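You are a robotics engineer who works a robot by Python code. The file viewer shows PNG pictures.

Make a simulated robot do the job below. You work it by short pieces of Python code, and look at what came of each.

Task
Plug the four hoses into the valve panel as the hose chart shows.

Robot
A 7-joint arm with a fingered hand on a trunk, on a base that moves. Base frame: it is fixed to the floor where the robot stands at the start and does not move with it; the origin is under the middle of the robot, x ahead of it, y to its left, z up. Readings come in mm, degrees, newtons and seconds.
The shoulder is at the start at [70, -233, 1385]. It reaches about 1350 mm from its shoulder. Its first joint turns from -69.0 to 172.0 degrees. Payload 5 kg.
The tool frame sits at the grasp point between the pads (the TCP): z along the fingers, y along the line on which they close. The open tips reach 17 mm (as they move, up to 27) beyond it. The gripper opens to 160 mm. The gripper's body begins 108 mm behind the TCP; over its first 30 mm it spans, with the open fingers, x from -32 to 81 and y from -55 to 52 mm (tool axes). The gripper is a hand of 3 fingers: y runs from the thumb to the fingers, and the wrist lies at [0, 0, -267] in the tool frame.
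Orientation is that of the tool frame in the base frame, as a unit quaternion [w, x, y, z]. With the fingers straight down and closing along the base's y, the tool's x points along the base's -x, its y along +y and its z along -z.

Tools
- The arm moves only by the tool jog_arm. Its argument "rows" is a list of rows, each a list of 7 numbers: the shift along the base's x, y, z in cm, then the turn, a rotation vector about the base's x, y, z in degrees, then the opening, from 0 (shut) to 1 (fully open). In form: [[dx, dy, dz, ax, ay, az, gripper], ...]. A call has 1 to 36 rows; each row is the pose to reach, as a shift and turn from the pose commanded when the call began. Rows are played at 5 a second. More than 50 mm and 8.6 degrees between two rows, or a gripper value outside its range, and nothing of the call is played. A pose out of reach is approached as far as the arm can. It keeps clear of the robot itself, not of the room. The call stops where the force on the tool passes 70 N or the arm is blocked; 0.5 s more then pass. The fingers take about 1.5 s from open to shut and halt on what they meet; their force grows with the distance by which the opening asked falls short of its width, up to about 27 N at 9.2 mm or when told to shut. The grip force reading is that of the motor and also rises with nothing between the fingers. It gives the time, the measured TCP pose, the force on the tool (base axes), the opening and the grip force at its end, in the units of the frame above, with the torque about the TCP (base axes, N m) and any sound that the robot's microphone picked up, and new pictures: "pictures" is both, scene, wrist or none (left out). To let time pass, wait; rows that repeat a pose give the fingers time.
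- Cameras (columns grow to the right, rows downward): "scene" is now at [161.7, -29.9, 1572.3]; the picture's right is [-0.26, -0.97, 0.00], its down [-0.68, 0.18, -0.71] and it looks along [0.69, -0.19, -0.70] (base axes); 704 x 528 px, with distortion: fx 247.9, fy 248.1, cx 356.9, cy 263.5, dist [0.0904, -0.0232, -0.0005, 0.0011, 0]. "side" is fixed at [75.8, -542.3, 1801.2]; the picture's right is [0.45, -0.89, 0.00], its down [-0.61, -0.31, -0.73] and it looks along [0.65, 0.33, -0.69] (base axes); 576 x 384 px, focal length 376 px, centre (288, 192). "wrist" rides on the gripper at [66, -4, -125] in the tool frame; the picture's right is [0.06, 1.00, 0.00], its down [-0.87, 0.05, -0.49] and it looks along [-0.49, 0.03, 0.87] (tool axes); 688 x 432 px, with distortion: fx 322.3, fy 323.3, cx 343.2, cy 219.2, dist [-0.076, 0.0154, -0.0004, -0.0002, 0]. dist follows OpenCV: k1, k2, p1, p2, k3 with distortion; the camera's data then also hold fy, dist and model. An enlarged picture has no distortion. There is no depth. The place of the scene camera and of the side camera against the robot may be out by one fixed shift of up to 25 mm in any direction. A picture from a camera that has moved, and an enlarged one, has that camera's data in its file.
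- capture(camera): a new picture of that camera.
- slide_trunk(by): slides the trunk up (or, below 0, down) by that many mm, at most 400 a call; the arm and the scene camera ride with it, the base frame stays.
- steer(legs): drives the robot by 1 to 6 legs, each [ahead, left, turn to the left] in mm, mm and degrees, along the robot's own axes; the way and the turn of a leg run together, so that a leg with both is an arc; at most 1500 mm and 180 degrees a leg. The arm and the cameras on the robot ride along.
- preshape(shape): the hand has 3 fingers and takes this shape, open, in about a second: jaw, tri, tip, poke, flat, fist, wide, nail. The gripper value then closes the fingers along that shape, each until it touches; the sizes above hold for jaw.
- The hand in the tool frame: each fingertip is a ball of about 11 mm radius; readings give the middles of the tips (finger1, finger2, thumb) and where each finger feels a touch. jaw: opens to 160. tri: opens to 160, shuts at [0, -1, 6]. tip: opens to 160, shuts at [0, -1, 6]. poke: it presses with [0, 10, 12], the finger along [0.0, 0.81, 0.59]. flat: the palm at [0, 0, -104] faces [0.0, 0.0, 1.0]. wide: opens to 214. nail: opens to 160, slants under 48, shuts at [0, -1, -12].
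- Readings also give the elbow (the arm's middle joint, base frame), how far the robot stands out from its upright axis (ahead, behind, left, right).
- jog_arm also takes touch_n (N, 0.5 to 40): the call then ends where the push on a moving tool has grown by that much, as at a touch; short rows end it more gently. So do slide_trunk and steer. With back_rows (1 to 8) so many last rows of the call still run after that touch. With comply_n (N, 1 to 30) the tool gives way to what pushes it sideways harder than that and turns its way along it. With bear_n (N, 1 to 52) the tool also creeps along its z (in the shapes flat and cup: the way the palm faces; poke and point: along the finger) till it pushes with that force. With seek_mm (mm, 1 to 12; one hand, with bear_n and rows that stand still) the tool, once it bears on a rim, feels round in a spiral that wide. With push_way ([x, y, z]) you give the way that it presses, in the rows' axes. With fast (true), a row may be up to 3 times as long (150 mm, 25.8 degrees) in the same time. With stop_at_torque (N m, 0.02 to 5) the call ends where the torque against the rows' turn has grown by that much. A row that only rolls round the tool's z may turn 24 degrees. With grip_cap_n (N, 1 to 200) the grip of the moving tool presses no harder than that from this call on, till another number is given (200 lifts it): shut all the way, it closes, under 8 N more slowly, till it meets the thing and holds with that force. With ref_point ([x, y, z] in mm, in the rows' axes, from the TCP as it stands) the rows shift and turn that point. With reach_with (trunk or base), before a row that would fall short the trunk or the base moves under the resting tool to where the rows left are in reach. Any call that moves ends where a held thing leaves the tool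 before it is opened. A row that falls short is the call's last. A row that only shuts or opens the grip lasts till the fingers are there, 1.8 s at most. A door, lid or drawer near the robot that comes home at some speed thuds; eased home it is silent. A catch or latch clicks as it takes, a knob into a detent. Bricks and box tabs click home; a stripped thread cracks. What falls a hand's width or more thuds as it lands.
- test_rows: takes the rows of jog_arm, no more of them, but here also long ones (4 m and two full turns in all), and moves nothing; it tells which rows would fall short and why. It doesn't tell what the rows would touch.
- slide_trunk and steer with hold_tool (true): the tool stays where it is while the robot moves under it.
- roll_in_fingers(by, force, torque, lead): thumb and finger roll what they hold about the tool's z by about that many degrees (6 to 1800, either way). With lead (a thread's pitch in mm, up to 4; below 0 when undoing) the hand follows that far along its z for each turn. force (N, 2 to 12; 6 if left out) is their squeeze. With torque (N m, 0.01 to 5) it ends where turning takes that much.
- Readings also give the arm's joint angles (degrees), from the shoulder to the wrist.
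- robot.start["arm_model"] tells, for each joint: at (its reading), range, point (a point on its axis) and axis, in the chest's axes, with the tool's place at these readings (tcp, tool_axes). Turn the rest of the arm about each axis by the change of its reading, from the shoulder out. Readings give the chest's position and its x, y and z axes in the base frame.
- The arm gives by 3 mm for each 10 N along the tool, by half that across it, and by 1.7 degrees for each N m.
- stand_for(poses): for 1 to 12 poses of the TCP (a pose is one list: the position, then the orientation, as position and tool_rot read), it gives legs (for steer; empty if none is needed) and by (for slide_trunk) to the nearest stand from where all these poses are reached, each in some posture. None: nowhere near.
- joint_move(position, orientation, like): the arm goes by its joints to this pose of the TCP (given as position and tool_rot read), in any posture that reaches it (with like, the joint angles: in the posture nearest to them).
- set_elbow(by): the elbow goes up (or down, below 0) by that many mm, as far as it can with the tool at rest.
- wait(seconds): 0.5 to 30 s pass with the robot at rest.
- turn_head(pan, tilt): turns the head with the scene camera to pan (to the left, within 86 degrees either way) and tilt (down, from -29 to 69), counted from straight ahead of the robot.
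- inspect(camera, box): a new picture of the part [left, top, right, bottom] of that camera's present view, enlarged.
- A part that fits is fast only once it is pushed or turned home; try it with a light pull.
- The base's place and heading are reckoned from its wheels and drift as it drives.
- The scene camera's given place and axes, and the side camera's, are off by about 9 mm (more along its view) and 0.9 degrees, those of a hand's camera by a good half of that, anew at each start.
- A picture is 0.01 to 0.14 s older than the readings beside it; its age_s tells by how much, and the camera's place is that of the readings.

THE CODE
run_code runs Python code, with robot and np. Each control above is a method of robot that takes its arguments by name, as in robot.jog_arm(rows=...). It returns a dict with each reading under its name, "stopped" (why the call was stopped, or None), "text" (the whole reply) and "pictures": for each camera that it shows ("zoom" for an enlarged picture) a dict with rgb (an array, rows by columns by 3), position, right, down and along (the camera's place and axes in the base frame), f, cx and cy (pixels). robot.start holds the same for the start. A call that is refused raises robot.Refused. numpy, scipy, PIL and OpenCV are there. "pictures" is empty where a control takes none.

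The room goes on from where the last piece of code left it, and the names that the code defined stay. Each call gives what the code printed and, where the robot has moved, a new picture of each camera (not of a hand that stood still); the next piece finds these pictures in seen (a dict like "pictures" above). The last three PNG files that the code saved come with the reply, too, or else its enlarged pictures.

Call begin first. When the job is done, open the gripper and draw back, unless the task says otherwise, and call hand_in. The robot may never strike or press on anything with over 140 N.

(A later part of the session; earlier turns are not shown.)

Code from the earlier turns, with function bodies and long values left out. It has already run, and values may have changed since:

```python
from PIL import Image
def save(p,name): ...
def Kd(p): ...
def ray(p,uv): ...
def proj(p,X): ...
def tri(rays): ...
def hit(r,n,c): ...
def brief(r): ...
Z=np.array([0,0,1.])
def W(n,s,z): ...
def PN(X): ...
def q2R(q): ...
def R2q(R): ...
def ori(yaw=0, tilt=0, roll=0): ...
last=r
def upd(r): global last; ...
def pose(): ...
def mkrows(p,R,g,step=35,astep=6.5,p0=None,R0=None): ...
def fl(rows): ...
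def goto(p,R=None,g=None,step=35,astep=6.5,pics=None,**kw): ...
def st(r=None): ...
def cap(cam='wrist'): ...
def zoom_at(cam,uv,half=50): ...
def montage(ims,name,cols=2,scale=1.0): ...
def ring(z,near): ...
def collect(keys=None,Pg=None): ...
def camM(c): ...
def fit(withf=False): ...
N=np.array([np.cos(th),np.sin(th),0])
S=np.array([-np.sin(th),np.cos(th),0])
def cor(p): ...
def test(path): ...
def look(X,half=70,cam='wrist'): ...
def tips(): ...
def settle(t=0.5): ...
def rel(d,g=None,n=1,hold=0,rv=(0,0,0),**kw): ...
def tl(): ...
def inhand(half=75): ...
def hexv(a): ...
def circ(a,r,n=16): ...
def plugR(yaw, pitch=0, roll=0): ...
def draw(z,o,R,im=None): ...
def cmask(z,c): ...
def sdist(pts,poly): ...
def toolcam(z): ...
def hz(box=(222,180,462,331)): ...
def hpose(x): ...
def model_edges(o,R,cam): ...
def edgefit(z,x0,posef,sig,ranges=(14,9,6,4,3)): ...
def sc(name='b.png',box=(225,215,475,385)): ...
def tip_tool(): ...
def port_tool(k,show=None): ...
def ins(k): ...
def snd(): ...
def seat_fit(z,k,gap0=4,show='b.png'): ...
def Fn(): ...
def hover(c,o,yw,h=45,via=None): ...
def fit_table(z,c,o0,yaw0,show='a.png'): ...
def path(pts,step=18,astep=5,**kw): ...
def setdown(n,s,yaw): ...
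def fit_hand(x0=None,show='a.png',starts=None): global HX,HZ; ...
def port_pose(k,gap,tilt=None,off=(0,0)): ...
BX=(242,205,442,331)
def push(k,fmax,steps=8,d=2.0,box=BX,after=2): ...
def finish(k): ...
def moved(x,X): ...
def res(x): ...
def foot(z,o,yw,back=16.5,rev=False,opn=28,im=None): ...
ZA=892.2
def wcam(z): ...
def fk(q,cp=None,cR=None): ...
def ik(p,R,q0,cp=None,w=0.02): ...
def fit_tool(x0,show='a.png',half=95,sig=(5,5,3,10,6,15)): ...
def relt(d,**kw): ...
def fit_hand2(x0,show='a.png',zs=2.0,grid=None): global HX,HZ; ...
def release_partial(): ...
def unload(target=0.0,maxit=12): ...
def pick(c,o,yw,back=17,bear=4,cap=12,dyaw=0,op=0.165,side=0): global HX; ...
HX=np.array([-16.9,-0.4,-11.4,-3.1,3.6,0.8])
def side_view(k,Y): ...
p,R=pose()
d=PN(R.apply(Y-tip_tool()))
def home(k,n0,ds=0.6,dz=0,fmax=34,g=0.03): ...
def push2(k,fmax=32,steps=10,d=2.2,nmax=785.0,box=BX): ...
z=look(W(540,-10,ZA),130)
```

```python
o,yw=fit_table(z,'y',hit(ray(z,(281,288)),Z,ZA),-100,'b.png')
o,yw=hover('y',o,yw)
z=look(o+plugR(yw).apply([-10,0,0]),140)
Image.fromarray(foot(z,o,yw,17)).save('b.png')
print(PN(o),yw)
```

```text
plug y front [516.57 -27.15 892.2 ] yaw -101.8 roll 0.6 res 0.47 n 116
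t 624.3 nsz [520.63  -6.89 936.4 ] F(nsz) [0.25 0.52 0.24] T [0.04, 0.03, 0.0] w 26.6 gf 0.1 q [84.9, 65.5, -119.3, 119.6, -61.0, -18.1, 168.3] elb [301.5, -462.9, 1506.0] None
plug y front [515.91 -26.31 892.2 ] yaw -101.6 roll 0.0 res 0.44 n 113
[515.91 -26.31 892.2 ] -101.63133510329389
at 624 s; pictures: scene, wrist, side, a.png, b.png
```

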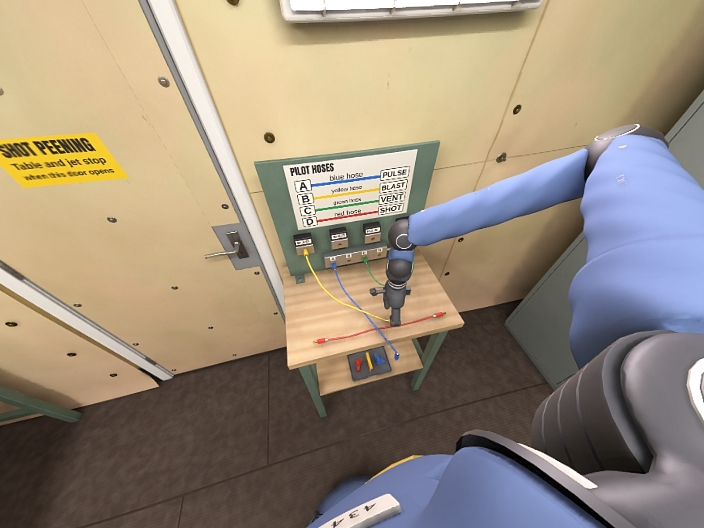

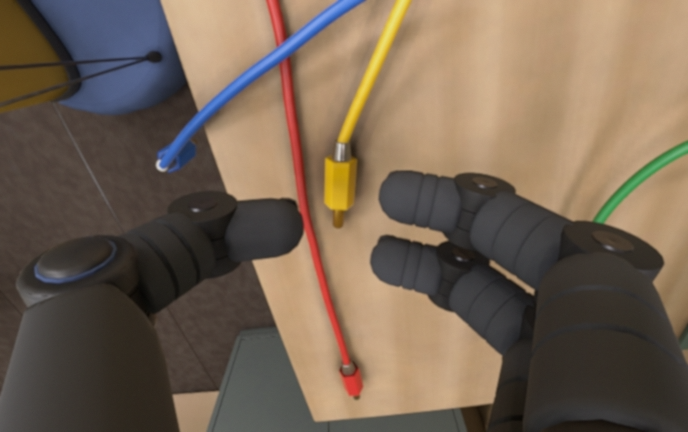

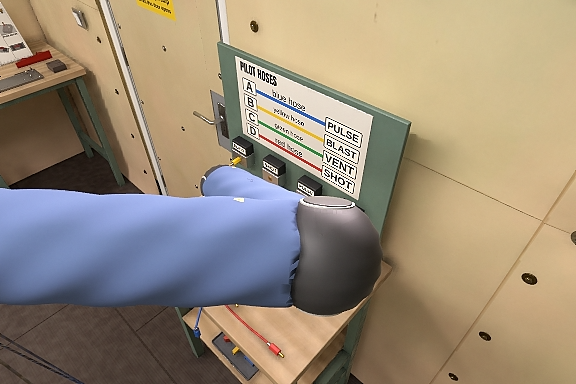

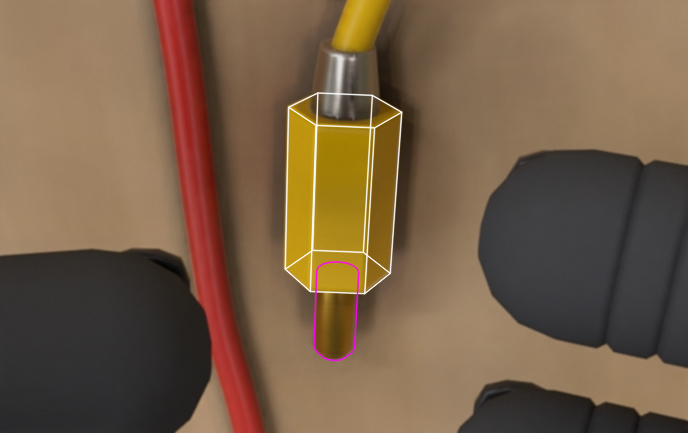

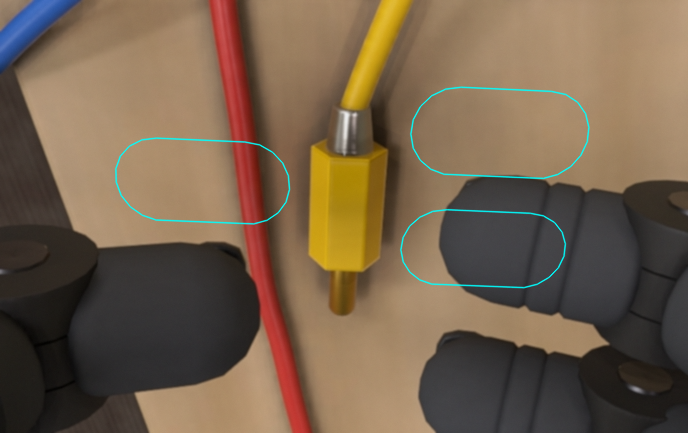

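```python
tgt=o+plugR(yw).apply([-17,1.5,0])
goto(np.r_[tgt[:2],906],ori(yw,0),g=0.165,step=15);settle();st()
B2=(202,130,482,306)
ims=[hz(B2)['rgb']]
rel((0,0,-18),n=8,touch_n=1.2);st();tl();ims.append(hz(B2)['rgb'])
for i in range(4):
    rel((8,-3,0),n=3,hold=1,touch_n=3);st();tl();ims.append(hz(B2)['rgb'])
montage(ims,'a.png',cols=3,scale=0.7)
```

```text
t 625.9 nsz [521.23 -10.04 908.  ] F(nsz) [ 0.25 -0.4  -0.09] T [-0.01, -0.03, -0.01] w 26.2 gf 0.0 q [82.1, 64.8, -119.4, 117.3, -58.2, -19.2, 165.8] elb [302.7, -459.6, 1492.6] None
t 627.8 nsz [520.42  -9.03 890.  ] F(nsz) [ 0.99  0.18 -0.1 ] T [0.0, 0.01, 0.01] w 26.2 gf 0.1 q [80.9, 63.8, -120.3, 115.9, -56.3, -19.7, 165.1] elb [310.4, -454.9, 1487.6] None
['fingertips: [[13.9, 24.4, -11.2], [-15.2, 24.1, -10.3], [-0.1, -25.2, -14.1]]']
t 628.8 nsz [526.81 -11.65 890.6 ] F(nsz) [ 0.65 -0.44 -0.6 ] T [0.05, -0.02, 0.0] w 26.2 gf 0.1 q [80.9, 63.9, -120.1, 115.0, -56.2, -19.1, 164.3] elb [310.2, -455.5, 1486.6] None
['fingertips: [[13.9, 24.4, -11.2], [-15.2, 24.1, -10.3], [-0.1, -25.2, -14.1]]']
t 629.8 nsz [536.15 -15.49 890.2 ] F(nsz) [0.56 0.58 1.4 ] T [0.0, -0.02, -0.04] w 26.2 gf 0.0 q [81.0, 64.0, -119.8, 114.1, -56.3, -18.4, 163.4] elb [313.3, -456.7, 1489.6] None
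['fingertips: [[13.9, 24.4, -11.2], [-15.2, 24.1, -10.3], [-0.1, -25.2, -14.1]]']
t 630.8 nsz [542.81 -19.38 891.1 ] F(nsz) [-0.7   0.63  0.5 ] T [0.0, -0.02, -0.03] w 26.2 gf 0.0 q [81.1, 64.0, -119.5, 113.2, -56.4, -17.7, 162.7] elb [313.3, -456.7, 1489.6] None
['fingertips: [[13.9, 24.4, -11.2], [-15.2, 24.1, -10.3], [-0.1, -25.2, -14.1]]']
t 631.8 nsz [551.54 -21.83 888.6 ] F(nsz) [-0.08 -0.44 -0.3 ] T [0.02, 0.03, -0.03] w 26.2 gf 0.0 q [81.1, 63.7, -119.6, 111.9, -56.0, -17.1, 161.9] elb [310.1, -453.6, 1493.5] None
['fingertips: [[13.9, 24.4, -11.2], [-15.2, 24.1, -10.3], [-0.1, -25.2, -14.1]]']
at 632 s; pictures: scene, wrist, side, a.png
```

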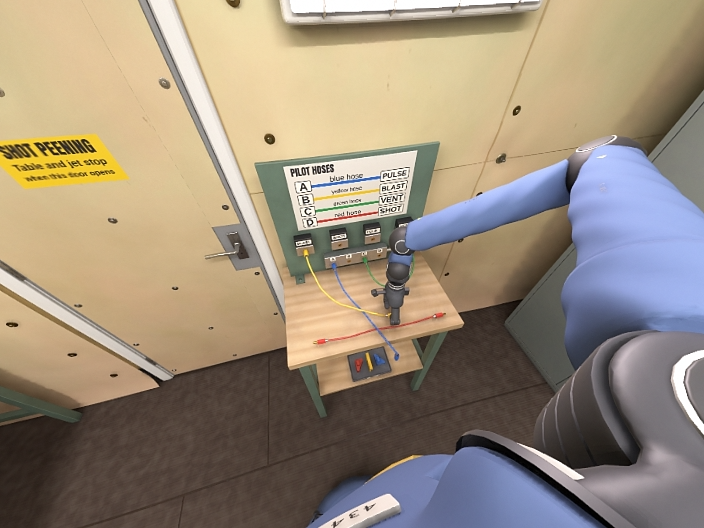

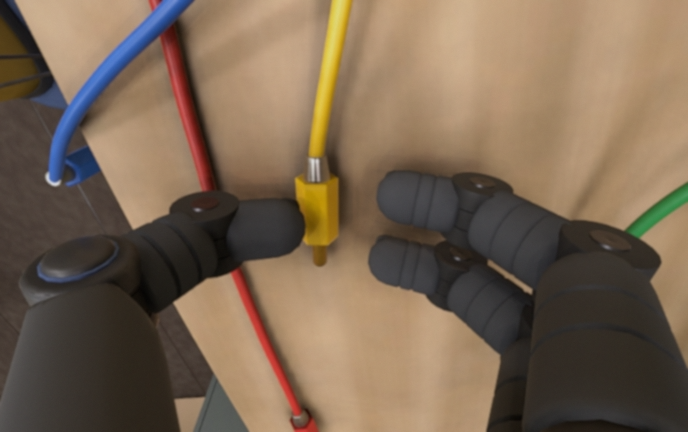

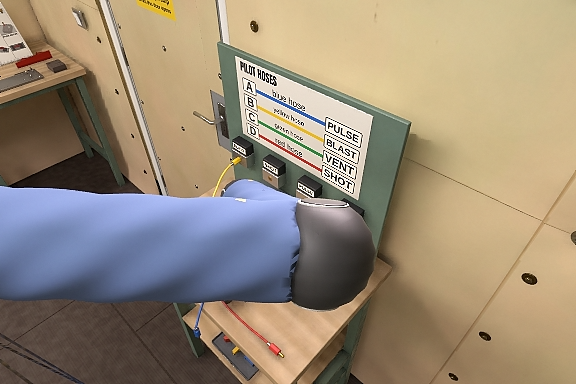

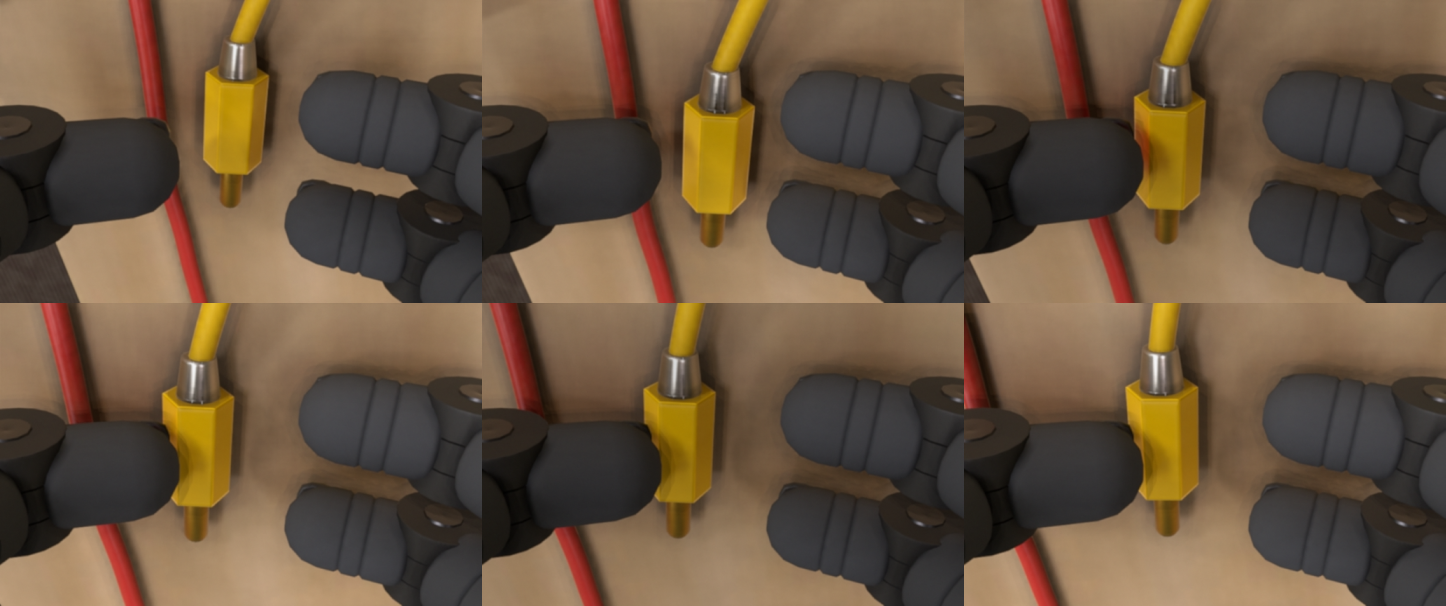

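```python
for i in range(3):
    rel((8,-2,0),n=3,hold=1,touch_n=3)
st()
rel((-6,0,0),n=2);rel((0,0,40),n=4);settle();st()
z=look(pose()[0]*[1,1,0]+[0,0,ZA],140)
o,yw=fit_table(z,'y',pose()[0]*[1,1,0]+[0,0,ZA]+plugR(yw).apply([10,0,0]),yw,'a.png')
Image.fromarray(foot(z,o,yw,17)).save('b.png')
```

```text
t 635.7 nsz [576.  -27.1 890.4] F(nsz) [0.77 0.22 0.2 ] T [-0.02, -0.01, 0.0] w 26.1 gf 0.1 q [81.2, 63.4, -118.7, 109.2, -56.3, -15.3, 160.0] elb [312.7, -454.9, 1491.5] None
t 638.1 nsz [569.17 -27.63 928.8 ] F(nsz) [0.04 0.48 0.05] T [0.0, -0.02, 0.01] w 26.1 gf 0.1 q [84.2, 65.6, -117.8, 112.9, -59.8, -14.8, 161.8] elb [300.0, -465.0, 1508.5] None
plug y front [573.87 -32.13 892.2 ] yaw -67.6 roll 0.1 res 0.50 n 102
at 638 s; pictures: scene, wrist, side, a.png, b.png
```

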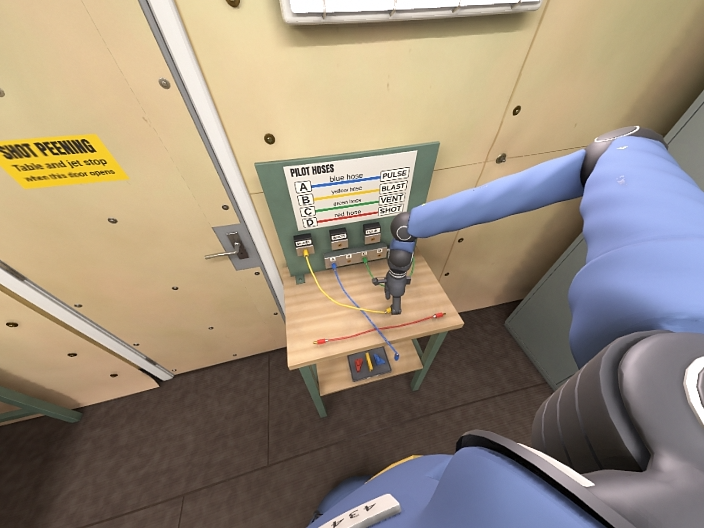

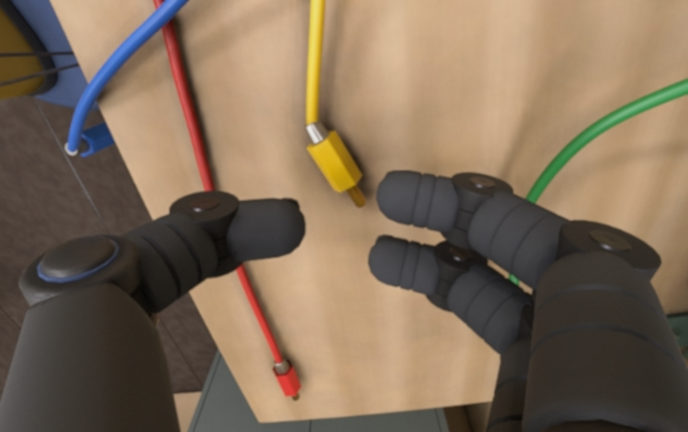

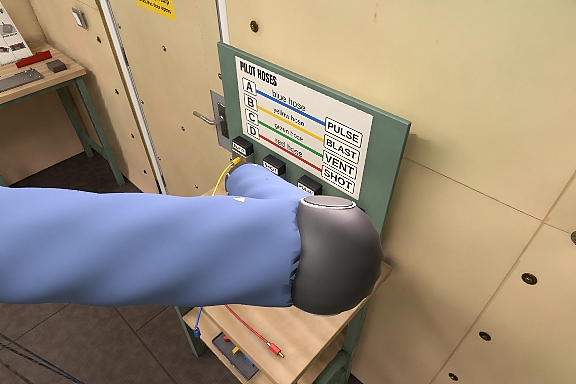

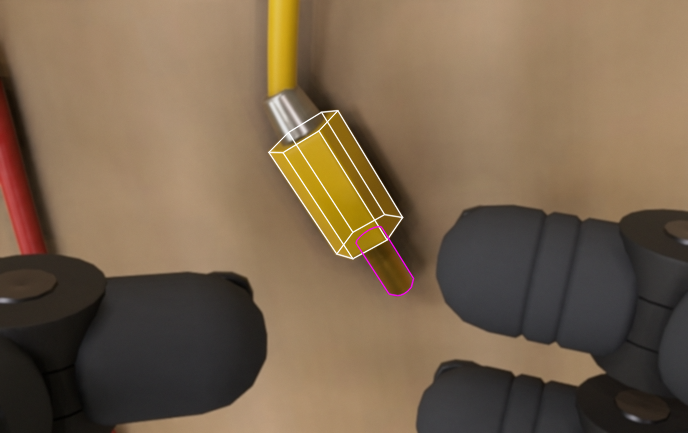

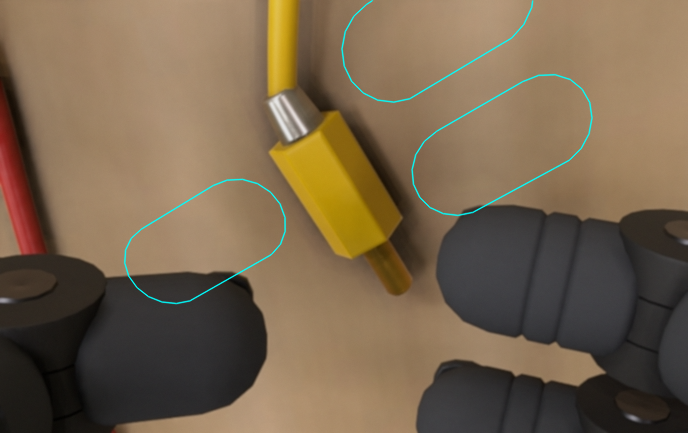

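```python
o,yw=hover('y',o,yw) if 0 else (o,yw)
ok=pick('y',o,yw,back=16.5)
print(ok,HX)
```

```text
plug y front [575.47 -33.58 892.2 ] yaw -68.9 roll 2.2 res 0.57 n 116
close fit shift [ 1.59 -1.45 -0.  ] -1.275570114057274
STOP stopped in row 10: the force on the tool changed by as much as was asked; the commanded pose now lies on the row's line, as far along as the tool got
t 644.5 nsz [568.73 -16.83 879.4 ] F(nsz) [-0.26 -0.18 -1.3 ] T [-0.01, 0.02, 0.01] w 26.1 gf 0.2 q [82.0, 61.9, -121.5, 109.4, -54.4, -15.9, 127.2] elb [324.9, -445.7, 1493.2] stopped in row 10: the force on the tool changed by as much as was asked; the commanded pose now lies on the row's line, as far along as the tool got
['fingertips: [[13.9, 24.4, -11.2], [-14.5, 23.6, -12.4], [-0.1, -25.2, -14.1]]']
t 647.8 nsz [569.68 -18.32 877.6 ] F(nsz) [1.46 0.66 4.51] T [-0.02, -0.01, 0.02] w 13.9 gf 4.8 q [81.6, 61.8, -121.3, 109.2, -54.2, -16.0, 127.0] elb [328.1, -447.4, 1490.5] None
['fingertips: [[15.6, 15.7, -11.8], [-14.4, 16.3, -11.7], [-0.1, -19.3, -14.5]]', 'touch: [[14.1, 11.0, -6.7], [-14.8, 10.7, -6.7], [0.3, -11.1, -8.5]]']
['fingertips: [[15.6, 15.7, -11.8], [-14.4, 16.3, -11.7], [-0.1, -19.3, -14.5]]', 'touch: [[12.6, 8.1, -9.7], [-15.1, 7.3, -9.2], [-0.1, -10.6, -9.3]]']
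t 651.8 nsz [570.07 -18.21 886.2 ] F(nsz) [-0.04 -0.05 -0.52] T [-0.01, 0.0, -0.03] w 10.6 gf 12.4 q [82.2, 62.2, -120.9, 109.8, -55.2, -15.7, 127.3] elb [325.0, -449.1, 1494.7] None
['fingertips: [[15.1, 15.4, -11.7], [-15.0, 15.2, -11.5], [0.5, -17.8, -13.5]]', 'touch: [[13.1, 8.2, -9.0], [-14.6, 7.0, -8.5], [0.4, -10.3, -9.4]]']
[-15.35  -0.37 -14.87  -1.1   -0.84   1.83] 0.53 79
[-15.36  -0.37 -14.87  -1.16  -0.87   1.94] 0.55 79
[-15.38  -0.37 -14.83  -1.16  -0.85   1.94] 0.58 79
[-16.76  -0.38 -13.2   -0.78   0.47   3.7 ] 0.58 77
tip [-31.35  -0.68 -14.63]
True [-15.35  -0.37 -14.87  -1.1   -0.84   1.83]
at 652 s; pictures: scene, wrist, side, a.png
```

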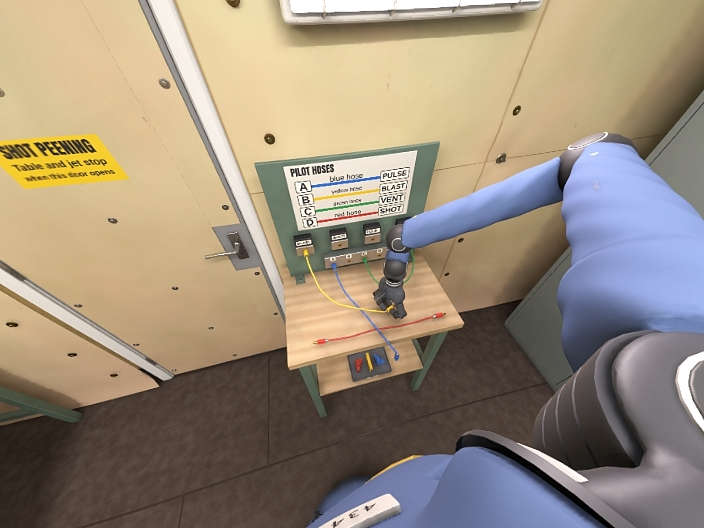

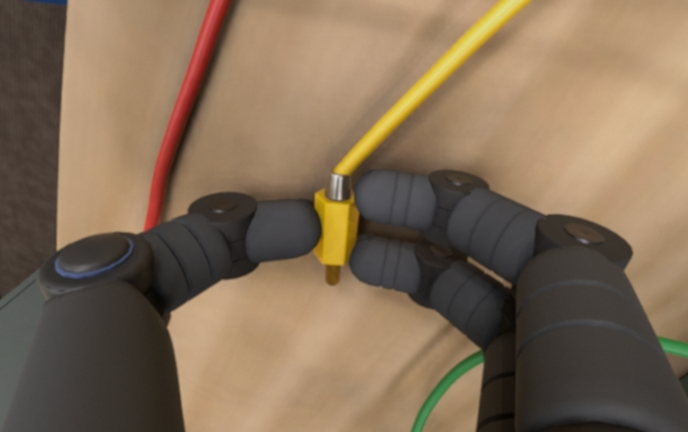

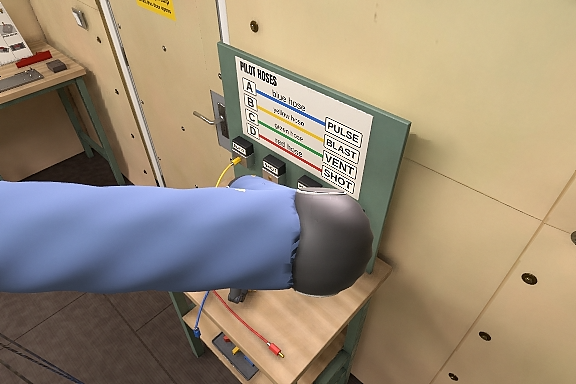

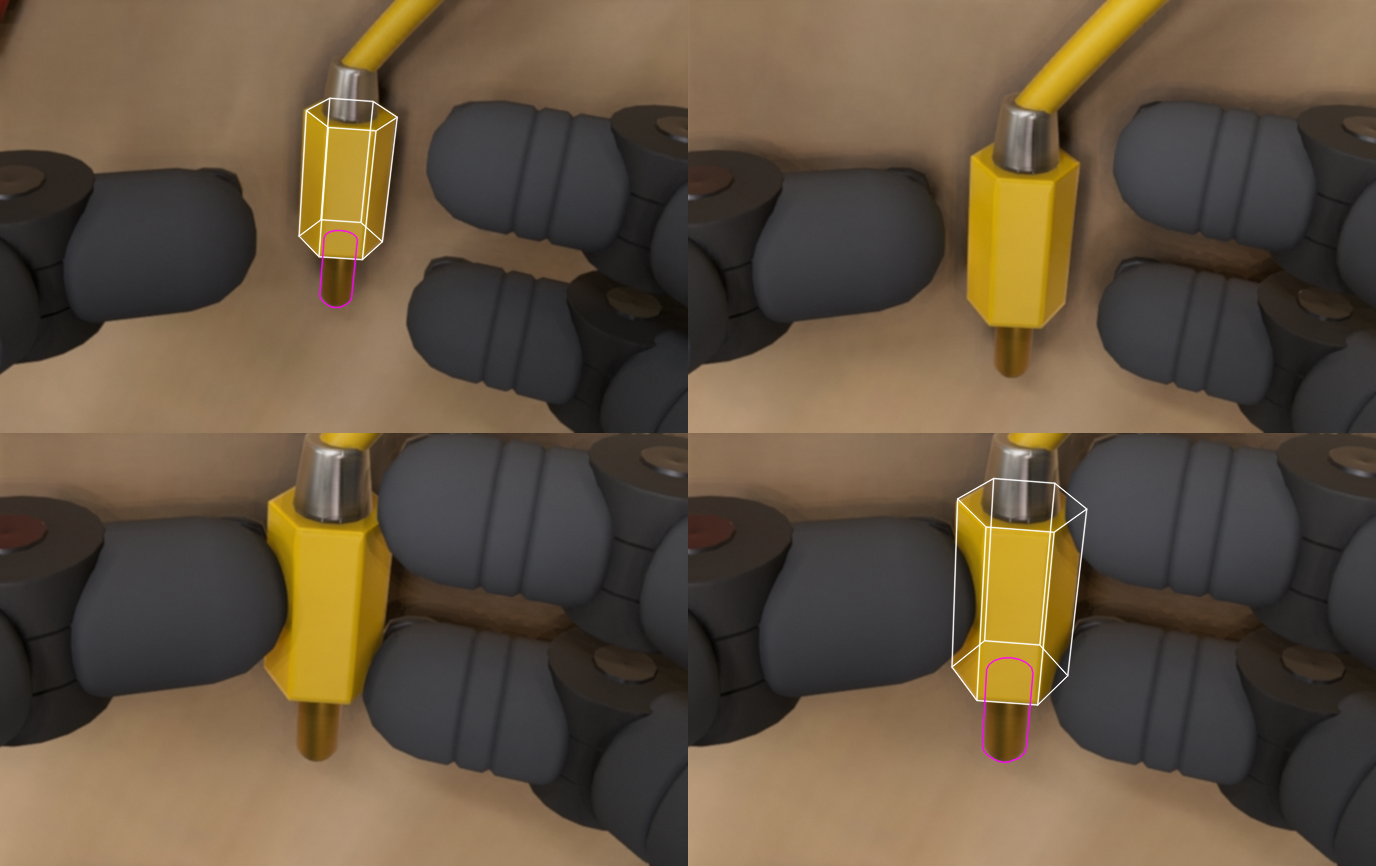

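```python
path([(W(575,-10,945),ori(-69,0)),(W(620,35,960),ori(-60,0)),(W(675,75,960),ori(-40,0))],step=14,astep=4);settle();st();tl()
```

```text
t 655.9 nsz [674.8   76.69 957.9 ] F(nsz) [-0.03 -0.25 -0.22] T [0.0, 0.03, 0.0] w 10.6 gf 11.9 q [90.7, 51.7, -119.6, 102.7, -61.5, -6.3, 106.1] elb [414.8, -388.6, 1530.7] None
['fingertips: [[15.1, 15.4, -11.7], [-15.0, 15.2, -11.5], [0.5, -17.8, -13.5]]', 'touch: [[13.3, 8.2, -8.7], [-14.8, 7.0, -9.1], [0.4, -10.7, -8.6]]']
at 656 s; pictures: scene, wrist, side
```

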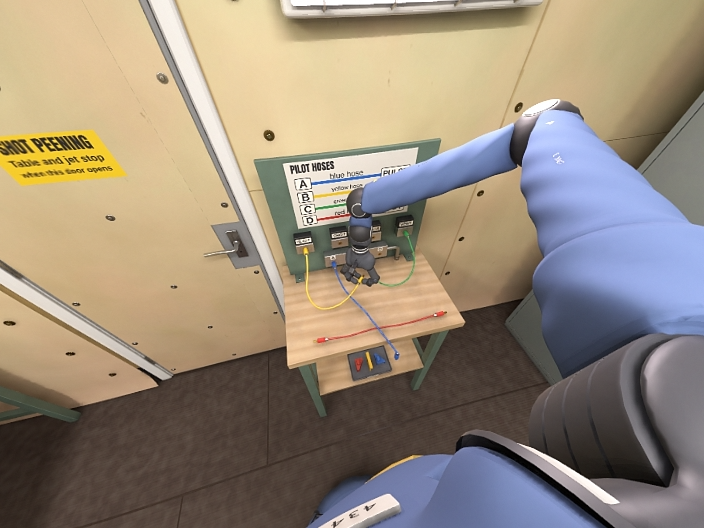

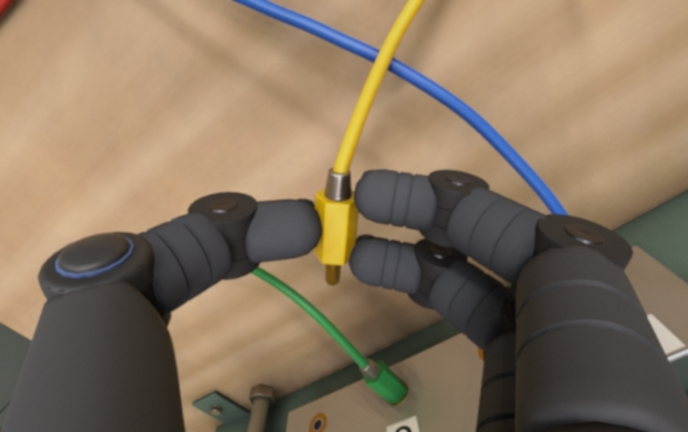

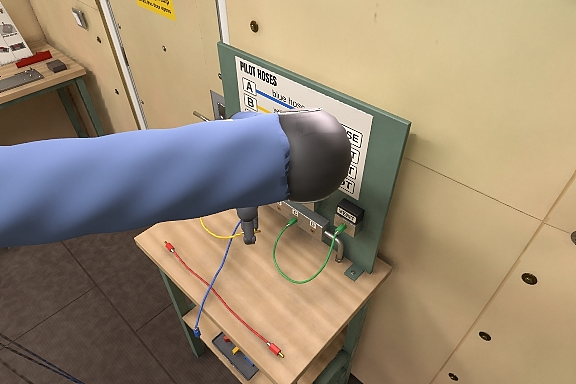

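```python
k='B'
pp,RR=port_pose(k,15,3)
path([(W(725,88,955),ori(-18,1)),(pp-N*12+Z*5,RR),(pp,RR)],step=12,astep=4);settle();st();tl()
fit_hand2(HX,zs=0.7,grid=[(a,0,b,0) for a in(0,1,-1) for b in(0,-3,3)])
Y=port_tool(k,'b.png');ins(k)
```

```text
t 660.1 nsz [765.92  91.06 941.9 ] F(nsz) [ 0.16 -0.4  -0.18] T [0.02, -0.01, 0.0] w 10.6 gf 12.0 q [89.8, 46.1, -120.7, 90.2, -57.5, -3.0, 59.0] elb [454.1, -348.5, 1525.3] None
['fingertips: [[15.1, 15.4, -11.7], [-15.0, 15.2, -11.5], [0.5, -17.8, -13.5]]', 'touch: [[13.2, 8.6, -8.8], [-15.2, 7.4, -9.5], [-0.4, -10.9, -8.9]]']
[-13.76  -0.44 -16.6   -0.76  -0.61   0.38] 0.48 74
[-13.86  -0.49 -16.48  -0.29  -1.    -0.94] 0.53 73
[-13.9   -0.5  -16.41  -0.25  -0.93  -1.06] 0.53 73
[-14.96  -0.41 -15.16  -0.56  -1.64   0.28] 0.55 74
tip [-29.76  -0.65 -16.43]
seen-pred nsz [0.   0.53 1.65] ring dia 17.59  port-tip nsz [16.96  1.4  -1.85]
tip rel port [-16.96  -0.86   3.5 ]
at 660 s; pictures: scene, wrist, side, a.png, b.png
```

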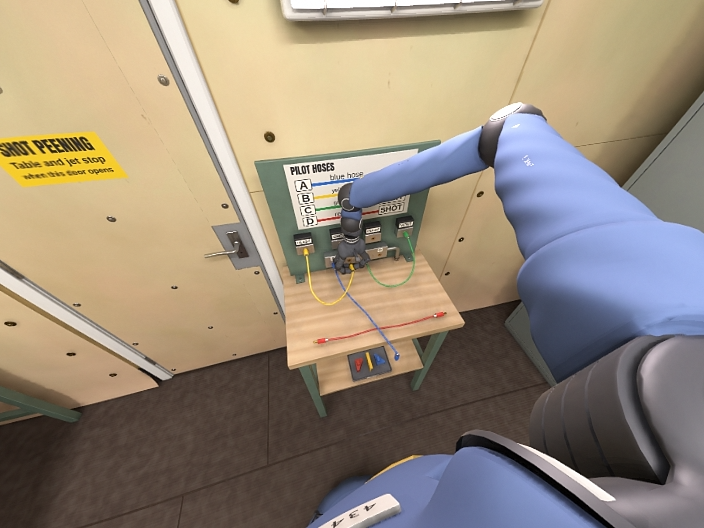

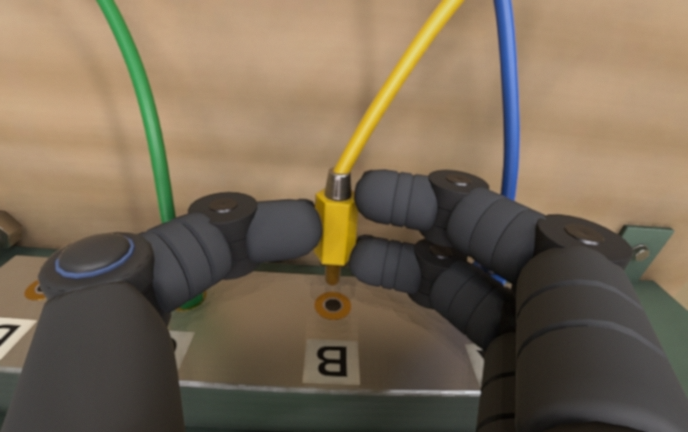

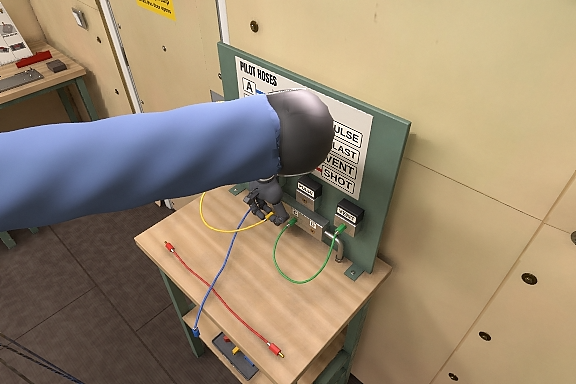

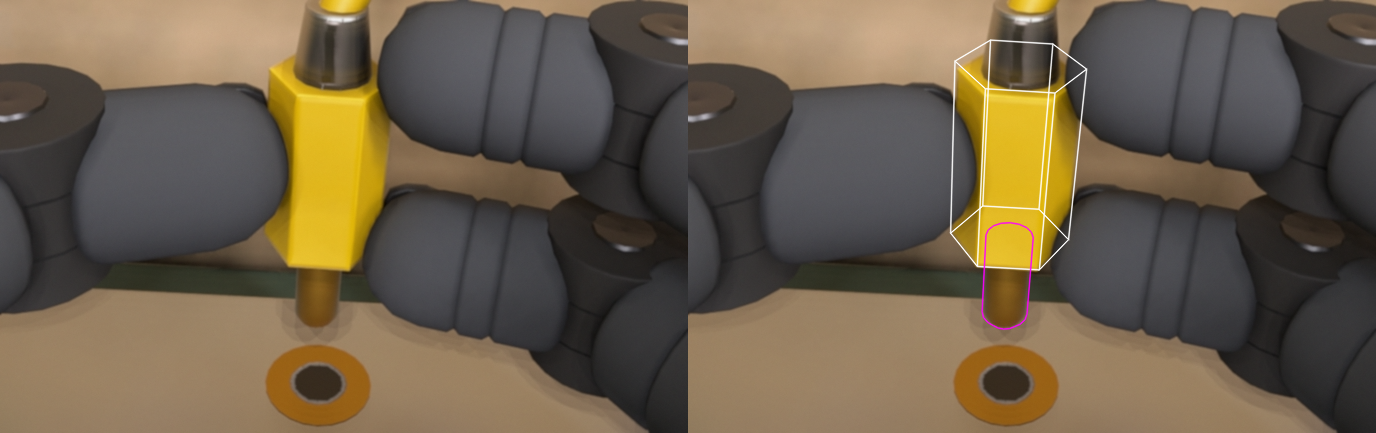

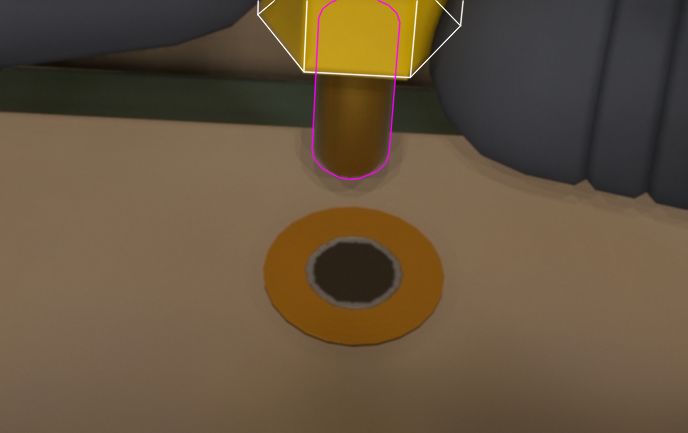

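```python
HX=np.array([-15.1,-0.4,-15.1,-0.7,-1.0,0.5])
rel((7,1.2,-0.4),n=3,hold=2);Y=port_tool(k);ims=[hz(BX)['rgb']]
p,R=pose();d=PN(R.apply(Y-tip_tool()))
rel((5,np.clip(d[1],-1,1),np.clip(d[2],-1,1)),n=3,hold=2,touch_n=2);st();ins(k);ims.append(hz(BX)['rgb'])
rel((6,0,0),n=5,hold=2,touch_n=2);st();ins(k);tl();ims.append(hz(BX)['rgb'])
montage(ims,'a.png',cols=2)
```

```text
no ring
Traceback (most recent call last):
  File "code102", line 3, in <module>
    p,R=pose();d=PN(R.apply(Y-tip_tool()))
                            ~^~~~~~~~~~~
TypeError: unsupported operand type(s) for -: 'NoneType' and 'float'
at 661 s; pictures: scene, wrist, side, 1019_zoom.png, 1020_zoom.png
```

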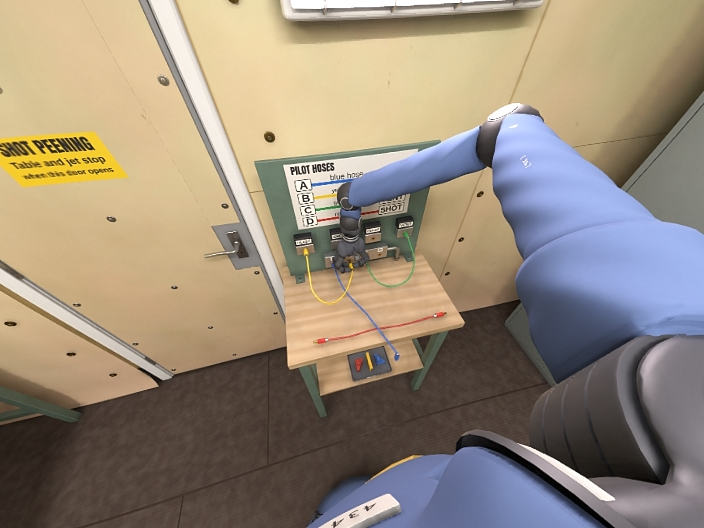

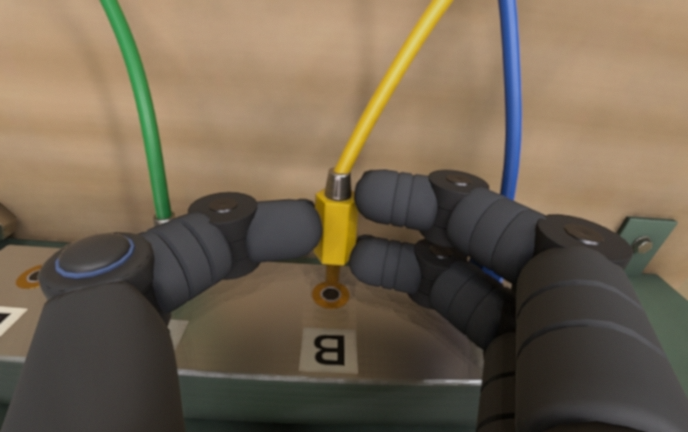

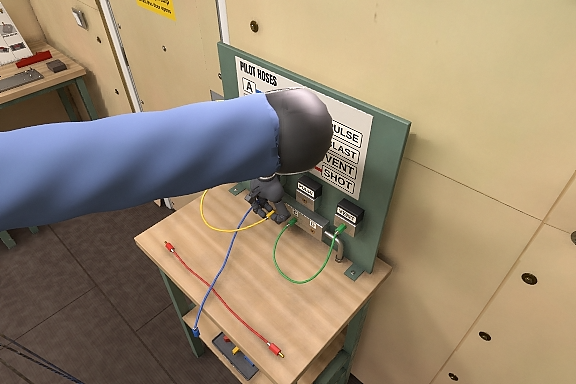

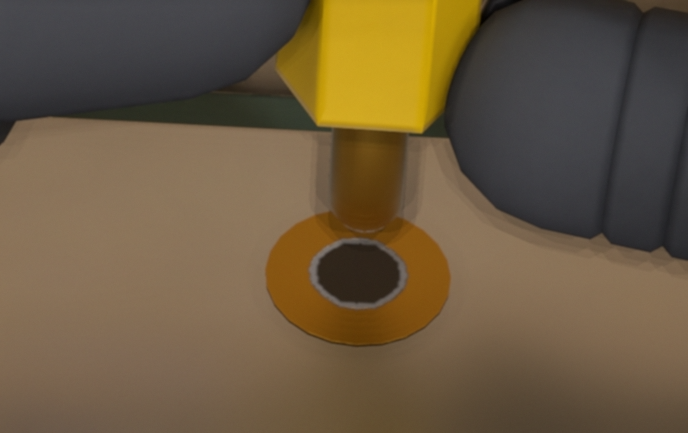

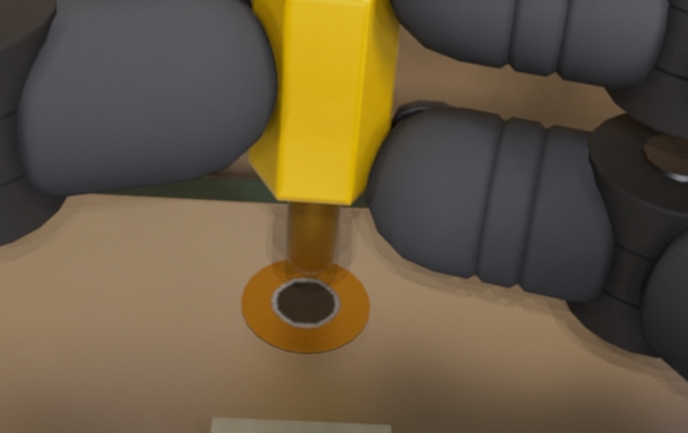

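```python
st();ins(k);ims=[]
rel((5,-0.4,0),n=3,hold=2,touch_n=2);st();ins(k);ims.append(hz(BX)['rgb'])
rel((7,0,0),n=5,hold=2,touch_n=2);st();ins(k);tl();ims.append(hz(BX)['rgb'])
montage(ims,'a.png',cols=2)
```

```text
t 661.4 nsz [772.51  93.09 942.4 ] F(nsz) [-0.07 -0.06 -0.4 ] T [0.04, 0.0, -0.03] w 10.6 gf 12.7 q [89.7, 45.6, -120.5, 89.1, -57.6, -2.5, 58.5] elb [454.8, -345.3, 1524.5] None
tip rel port [-8.95  1.25  2.46]
t 662.6 nsz [776.89  91.66 942.5 ] F(nsz) [-0.09 -0.13 -0.24] T [-0.01, 0.0, -0.01] w 10.6 gf 12.0 q [89.6, 45.4, -120.4, 88.4, -57.6, -2.1, 58.1] elb [454.4, -340.7, 1524.8] None
tip rel port [-4.58 -0.18  2.56]
t 664.2 nsz [783.82  91.8  943.7 ] F(nsz) [-1.06  0.65  0.43] T [-0.04, -0.03, 0.05] w 10.5 gf 12.0 q [89.5, 45.0, -120.3, 87.3, -57.6, -1.7, 57.5] elb [459.0, -338.7, 1523.1] None
tip rel port [2.36 0.03 3.76]
['fingertips: [[15.1, 15.4, -11.7], [-15.0, 15.2, -11.5], [0.5, -17.8, -13.5]]', 'touch: [[12.5, 7.9, -8.4], [-15.0, 8.6, -8.7], [0.3, -10.2, -9.1]]']
at 664 s; pictures: scene, wrist, side, a.png
```

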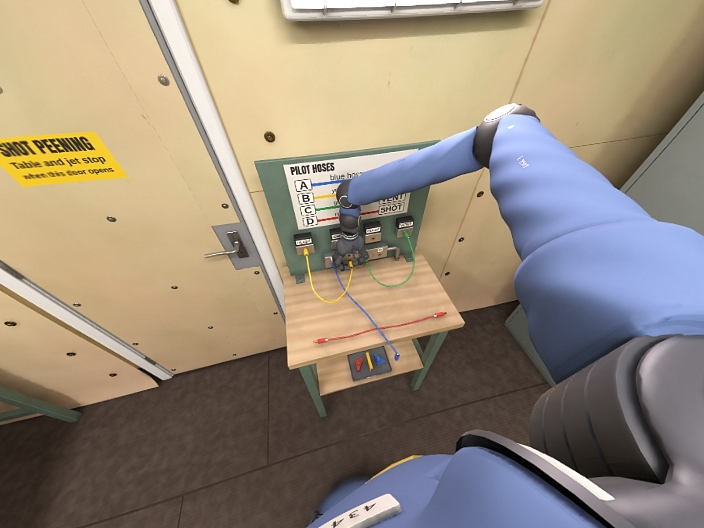

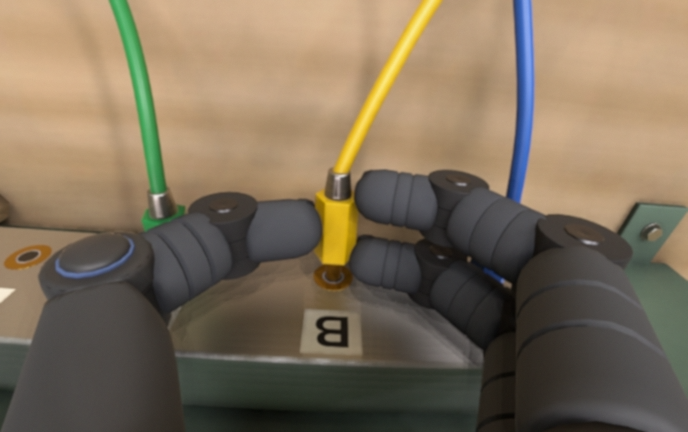

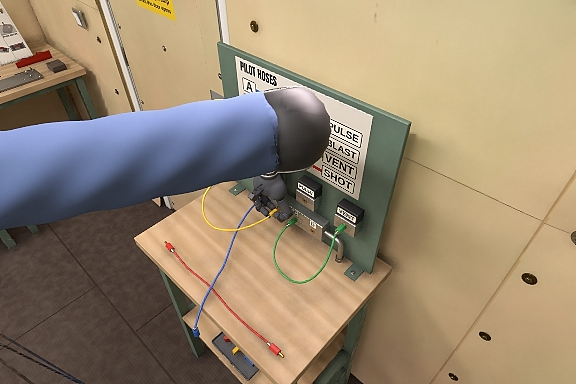

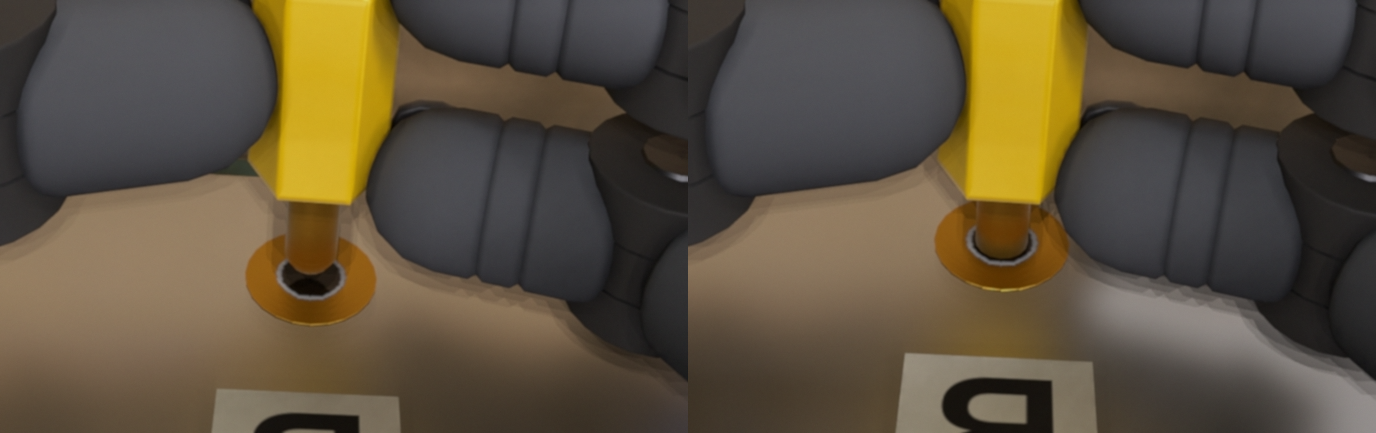

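```python
push2(k,fmax=6,steps=5,d=1.5,nmax=790);ins(k)
```

```text
n 785.9 s 91.9 z 942.4 F [-3.09  0.24 -0.19] T [-0.04, 0.04, 0.01] w 10.5 ['touch: [[13.5, 8.3, -9.2], [-15.2, 6.7, -8.0], [0.0, -10.6, -9.2]]']
n 786.7 s 92.2 z 941.7 F [-5.23  0.56  0.63] T [-0.06, -0.12, 0.04] w 10.5 ['touch: [[13.1, 7.9, -7.5], [-15.1, 7.3, -9.4], [-0.1, -10.3, -8.6]]']
n 786.8 s 91.6 z 941.9 F [-8.33  0.54  0.29] T [-0.08, -0.2, 0.04] w 10.6 ['touch: [[12.8, 8.5, -8.8], [-14.6, 8.5, -9.2], [-0.2, -10.1, -9.0]]']
tip rel port [ 5.26 -0.1   2.08]
at 667 s; pictures: scene, wrist, side, a.png
```

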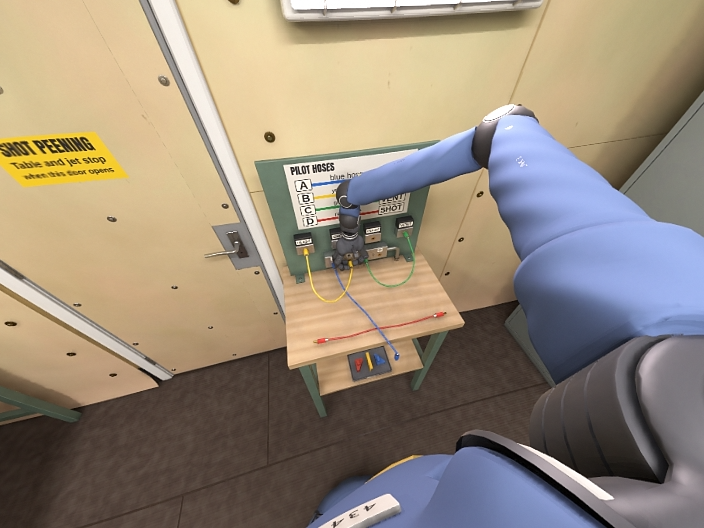

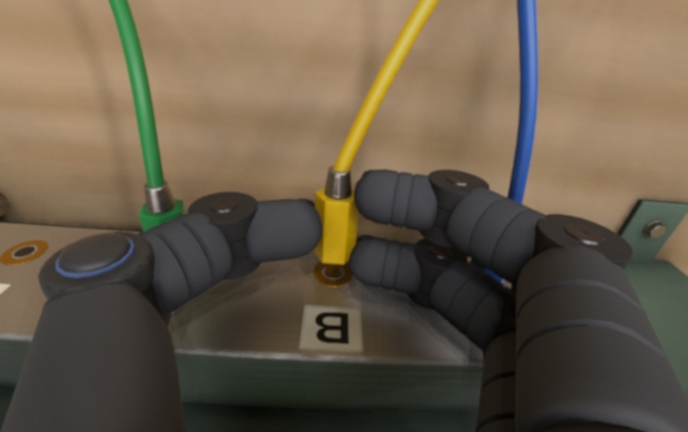

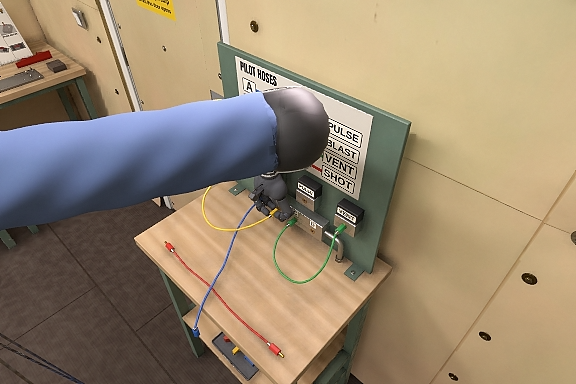

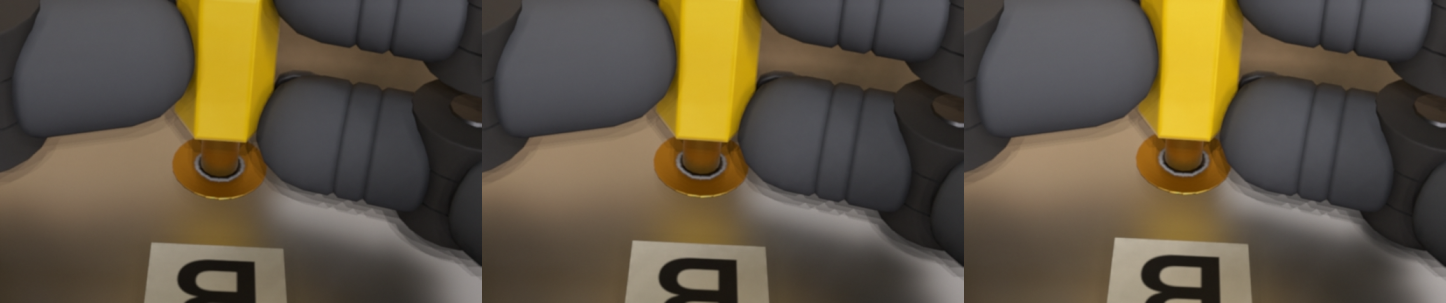

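```python
settle(1);st()
r=rel((0,0,0),n=3,hold=3,rv=-S*3.0,ref_point=[float(v) for v in W(26,0,13)]);settle(1);st();tl();ins(k)
z1=hz(BX);z2=look(W(800,110,1030),30,'side')
montage([z1['rgb'],z2['rgb']],'a.png')
```

```text
t 667.9 nsz [786.92  91.56 941.9 ] F(nsz) [-8.69  0.61  0.49] T [-0.04, -0.22, 0.02] w 10.6 gf 12.1 q [89.3, 44.9, -120.2, 86.8, -57.5, -1.7, 57.2] elb [459.7, -337.3, 1522.2] None
t 670.2 nsz [787.95  93.01 940.9 ] F(nsz) [-6.26 -0.78  1.35] T [0.0, -0.07, 0.09] w 10.6 gf 12.0 q [89.2, 45.6, -120.2, 88.6, -56.2, -4.9, 58.1] elb [455.1, -342.0, 1526.1] None
['fingertips: [[15.1, 15.4, -11.7], [-15.0, 15.2, -11.5], [0.5, -17.8, -13.5]]', 'touch: [[13.8, 7.5, -9.6], [-16.4, 7.9, -9.2], [-0.3, -9.5, -8.1]]']
tip rel port [5.68 1.21 2.37]
at 670 s; pictures: scene, wrist, side, a.png
```

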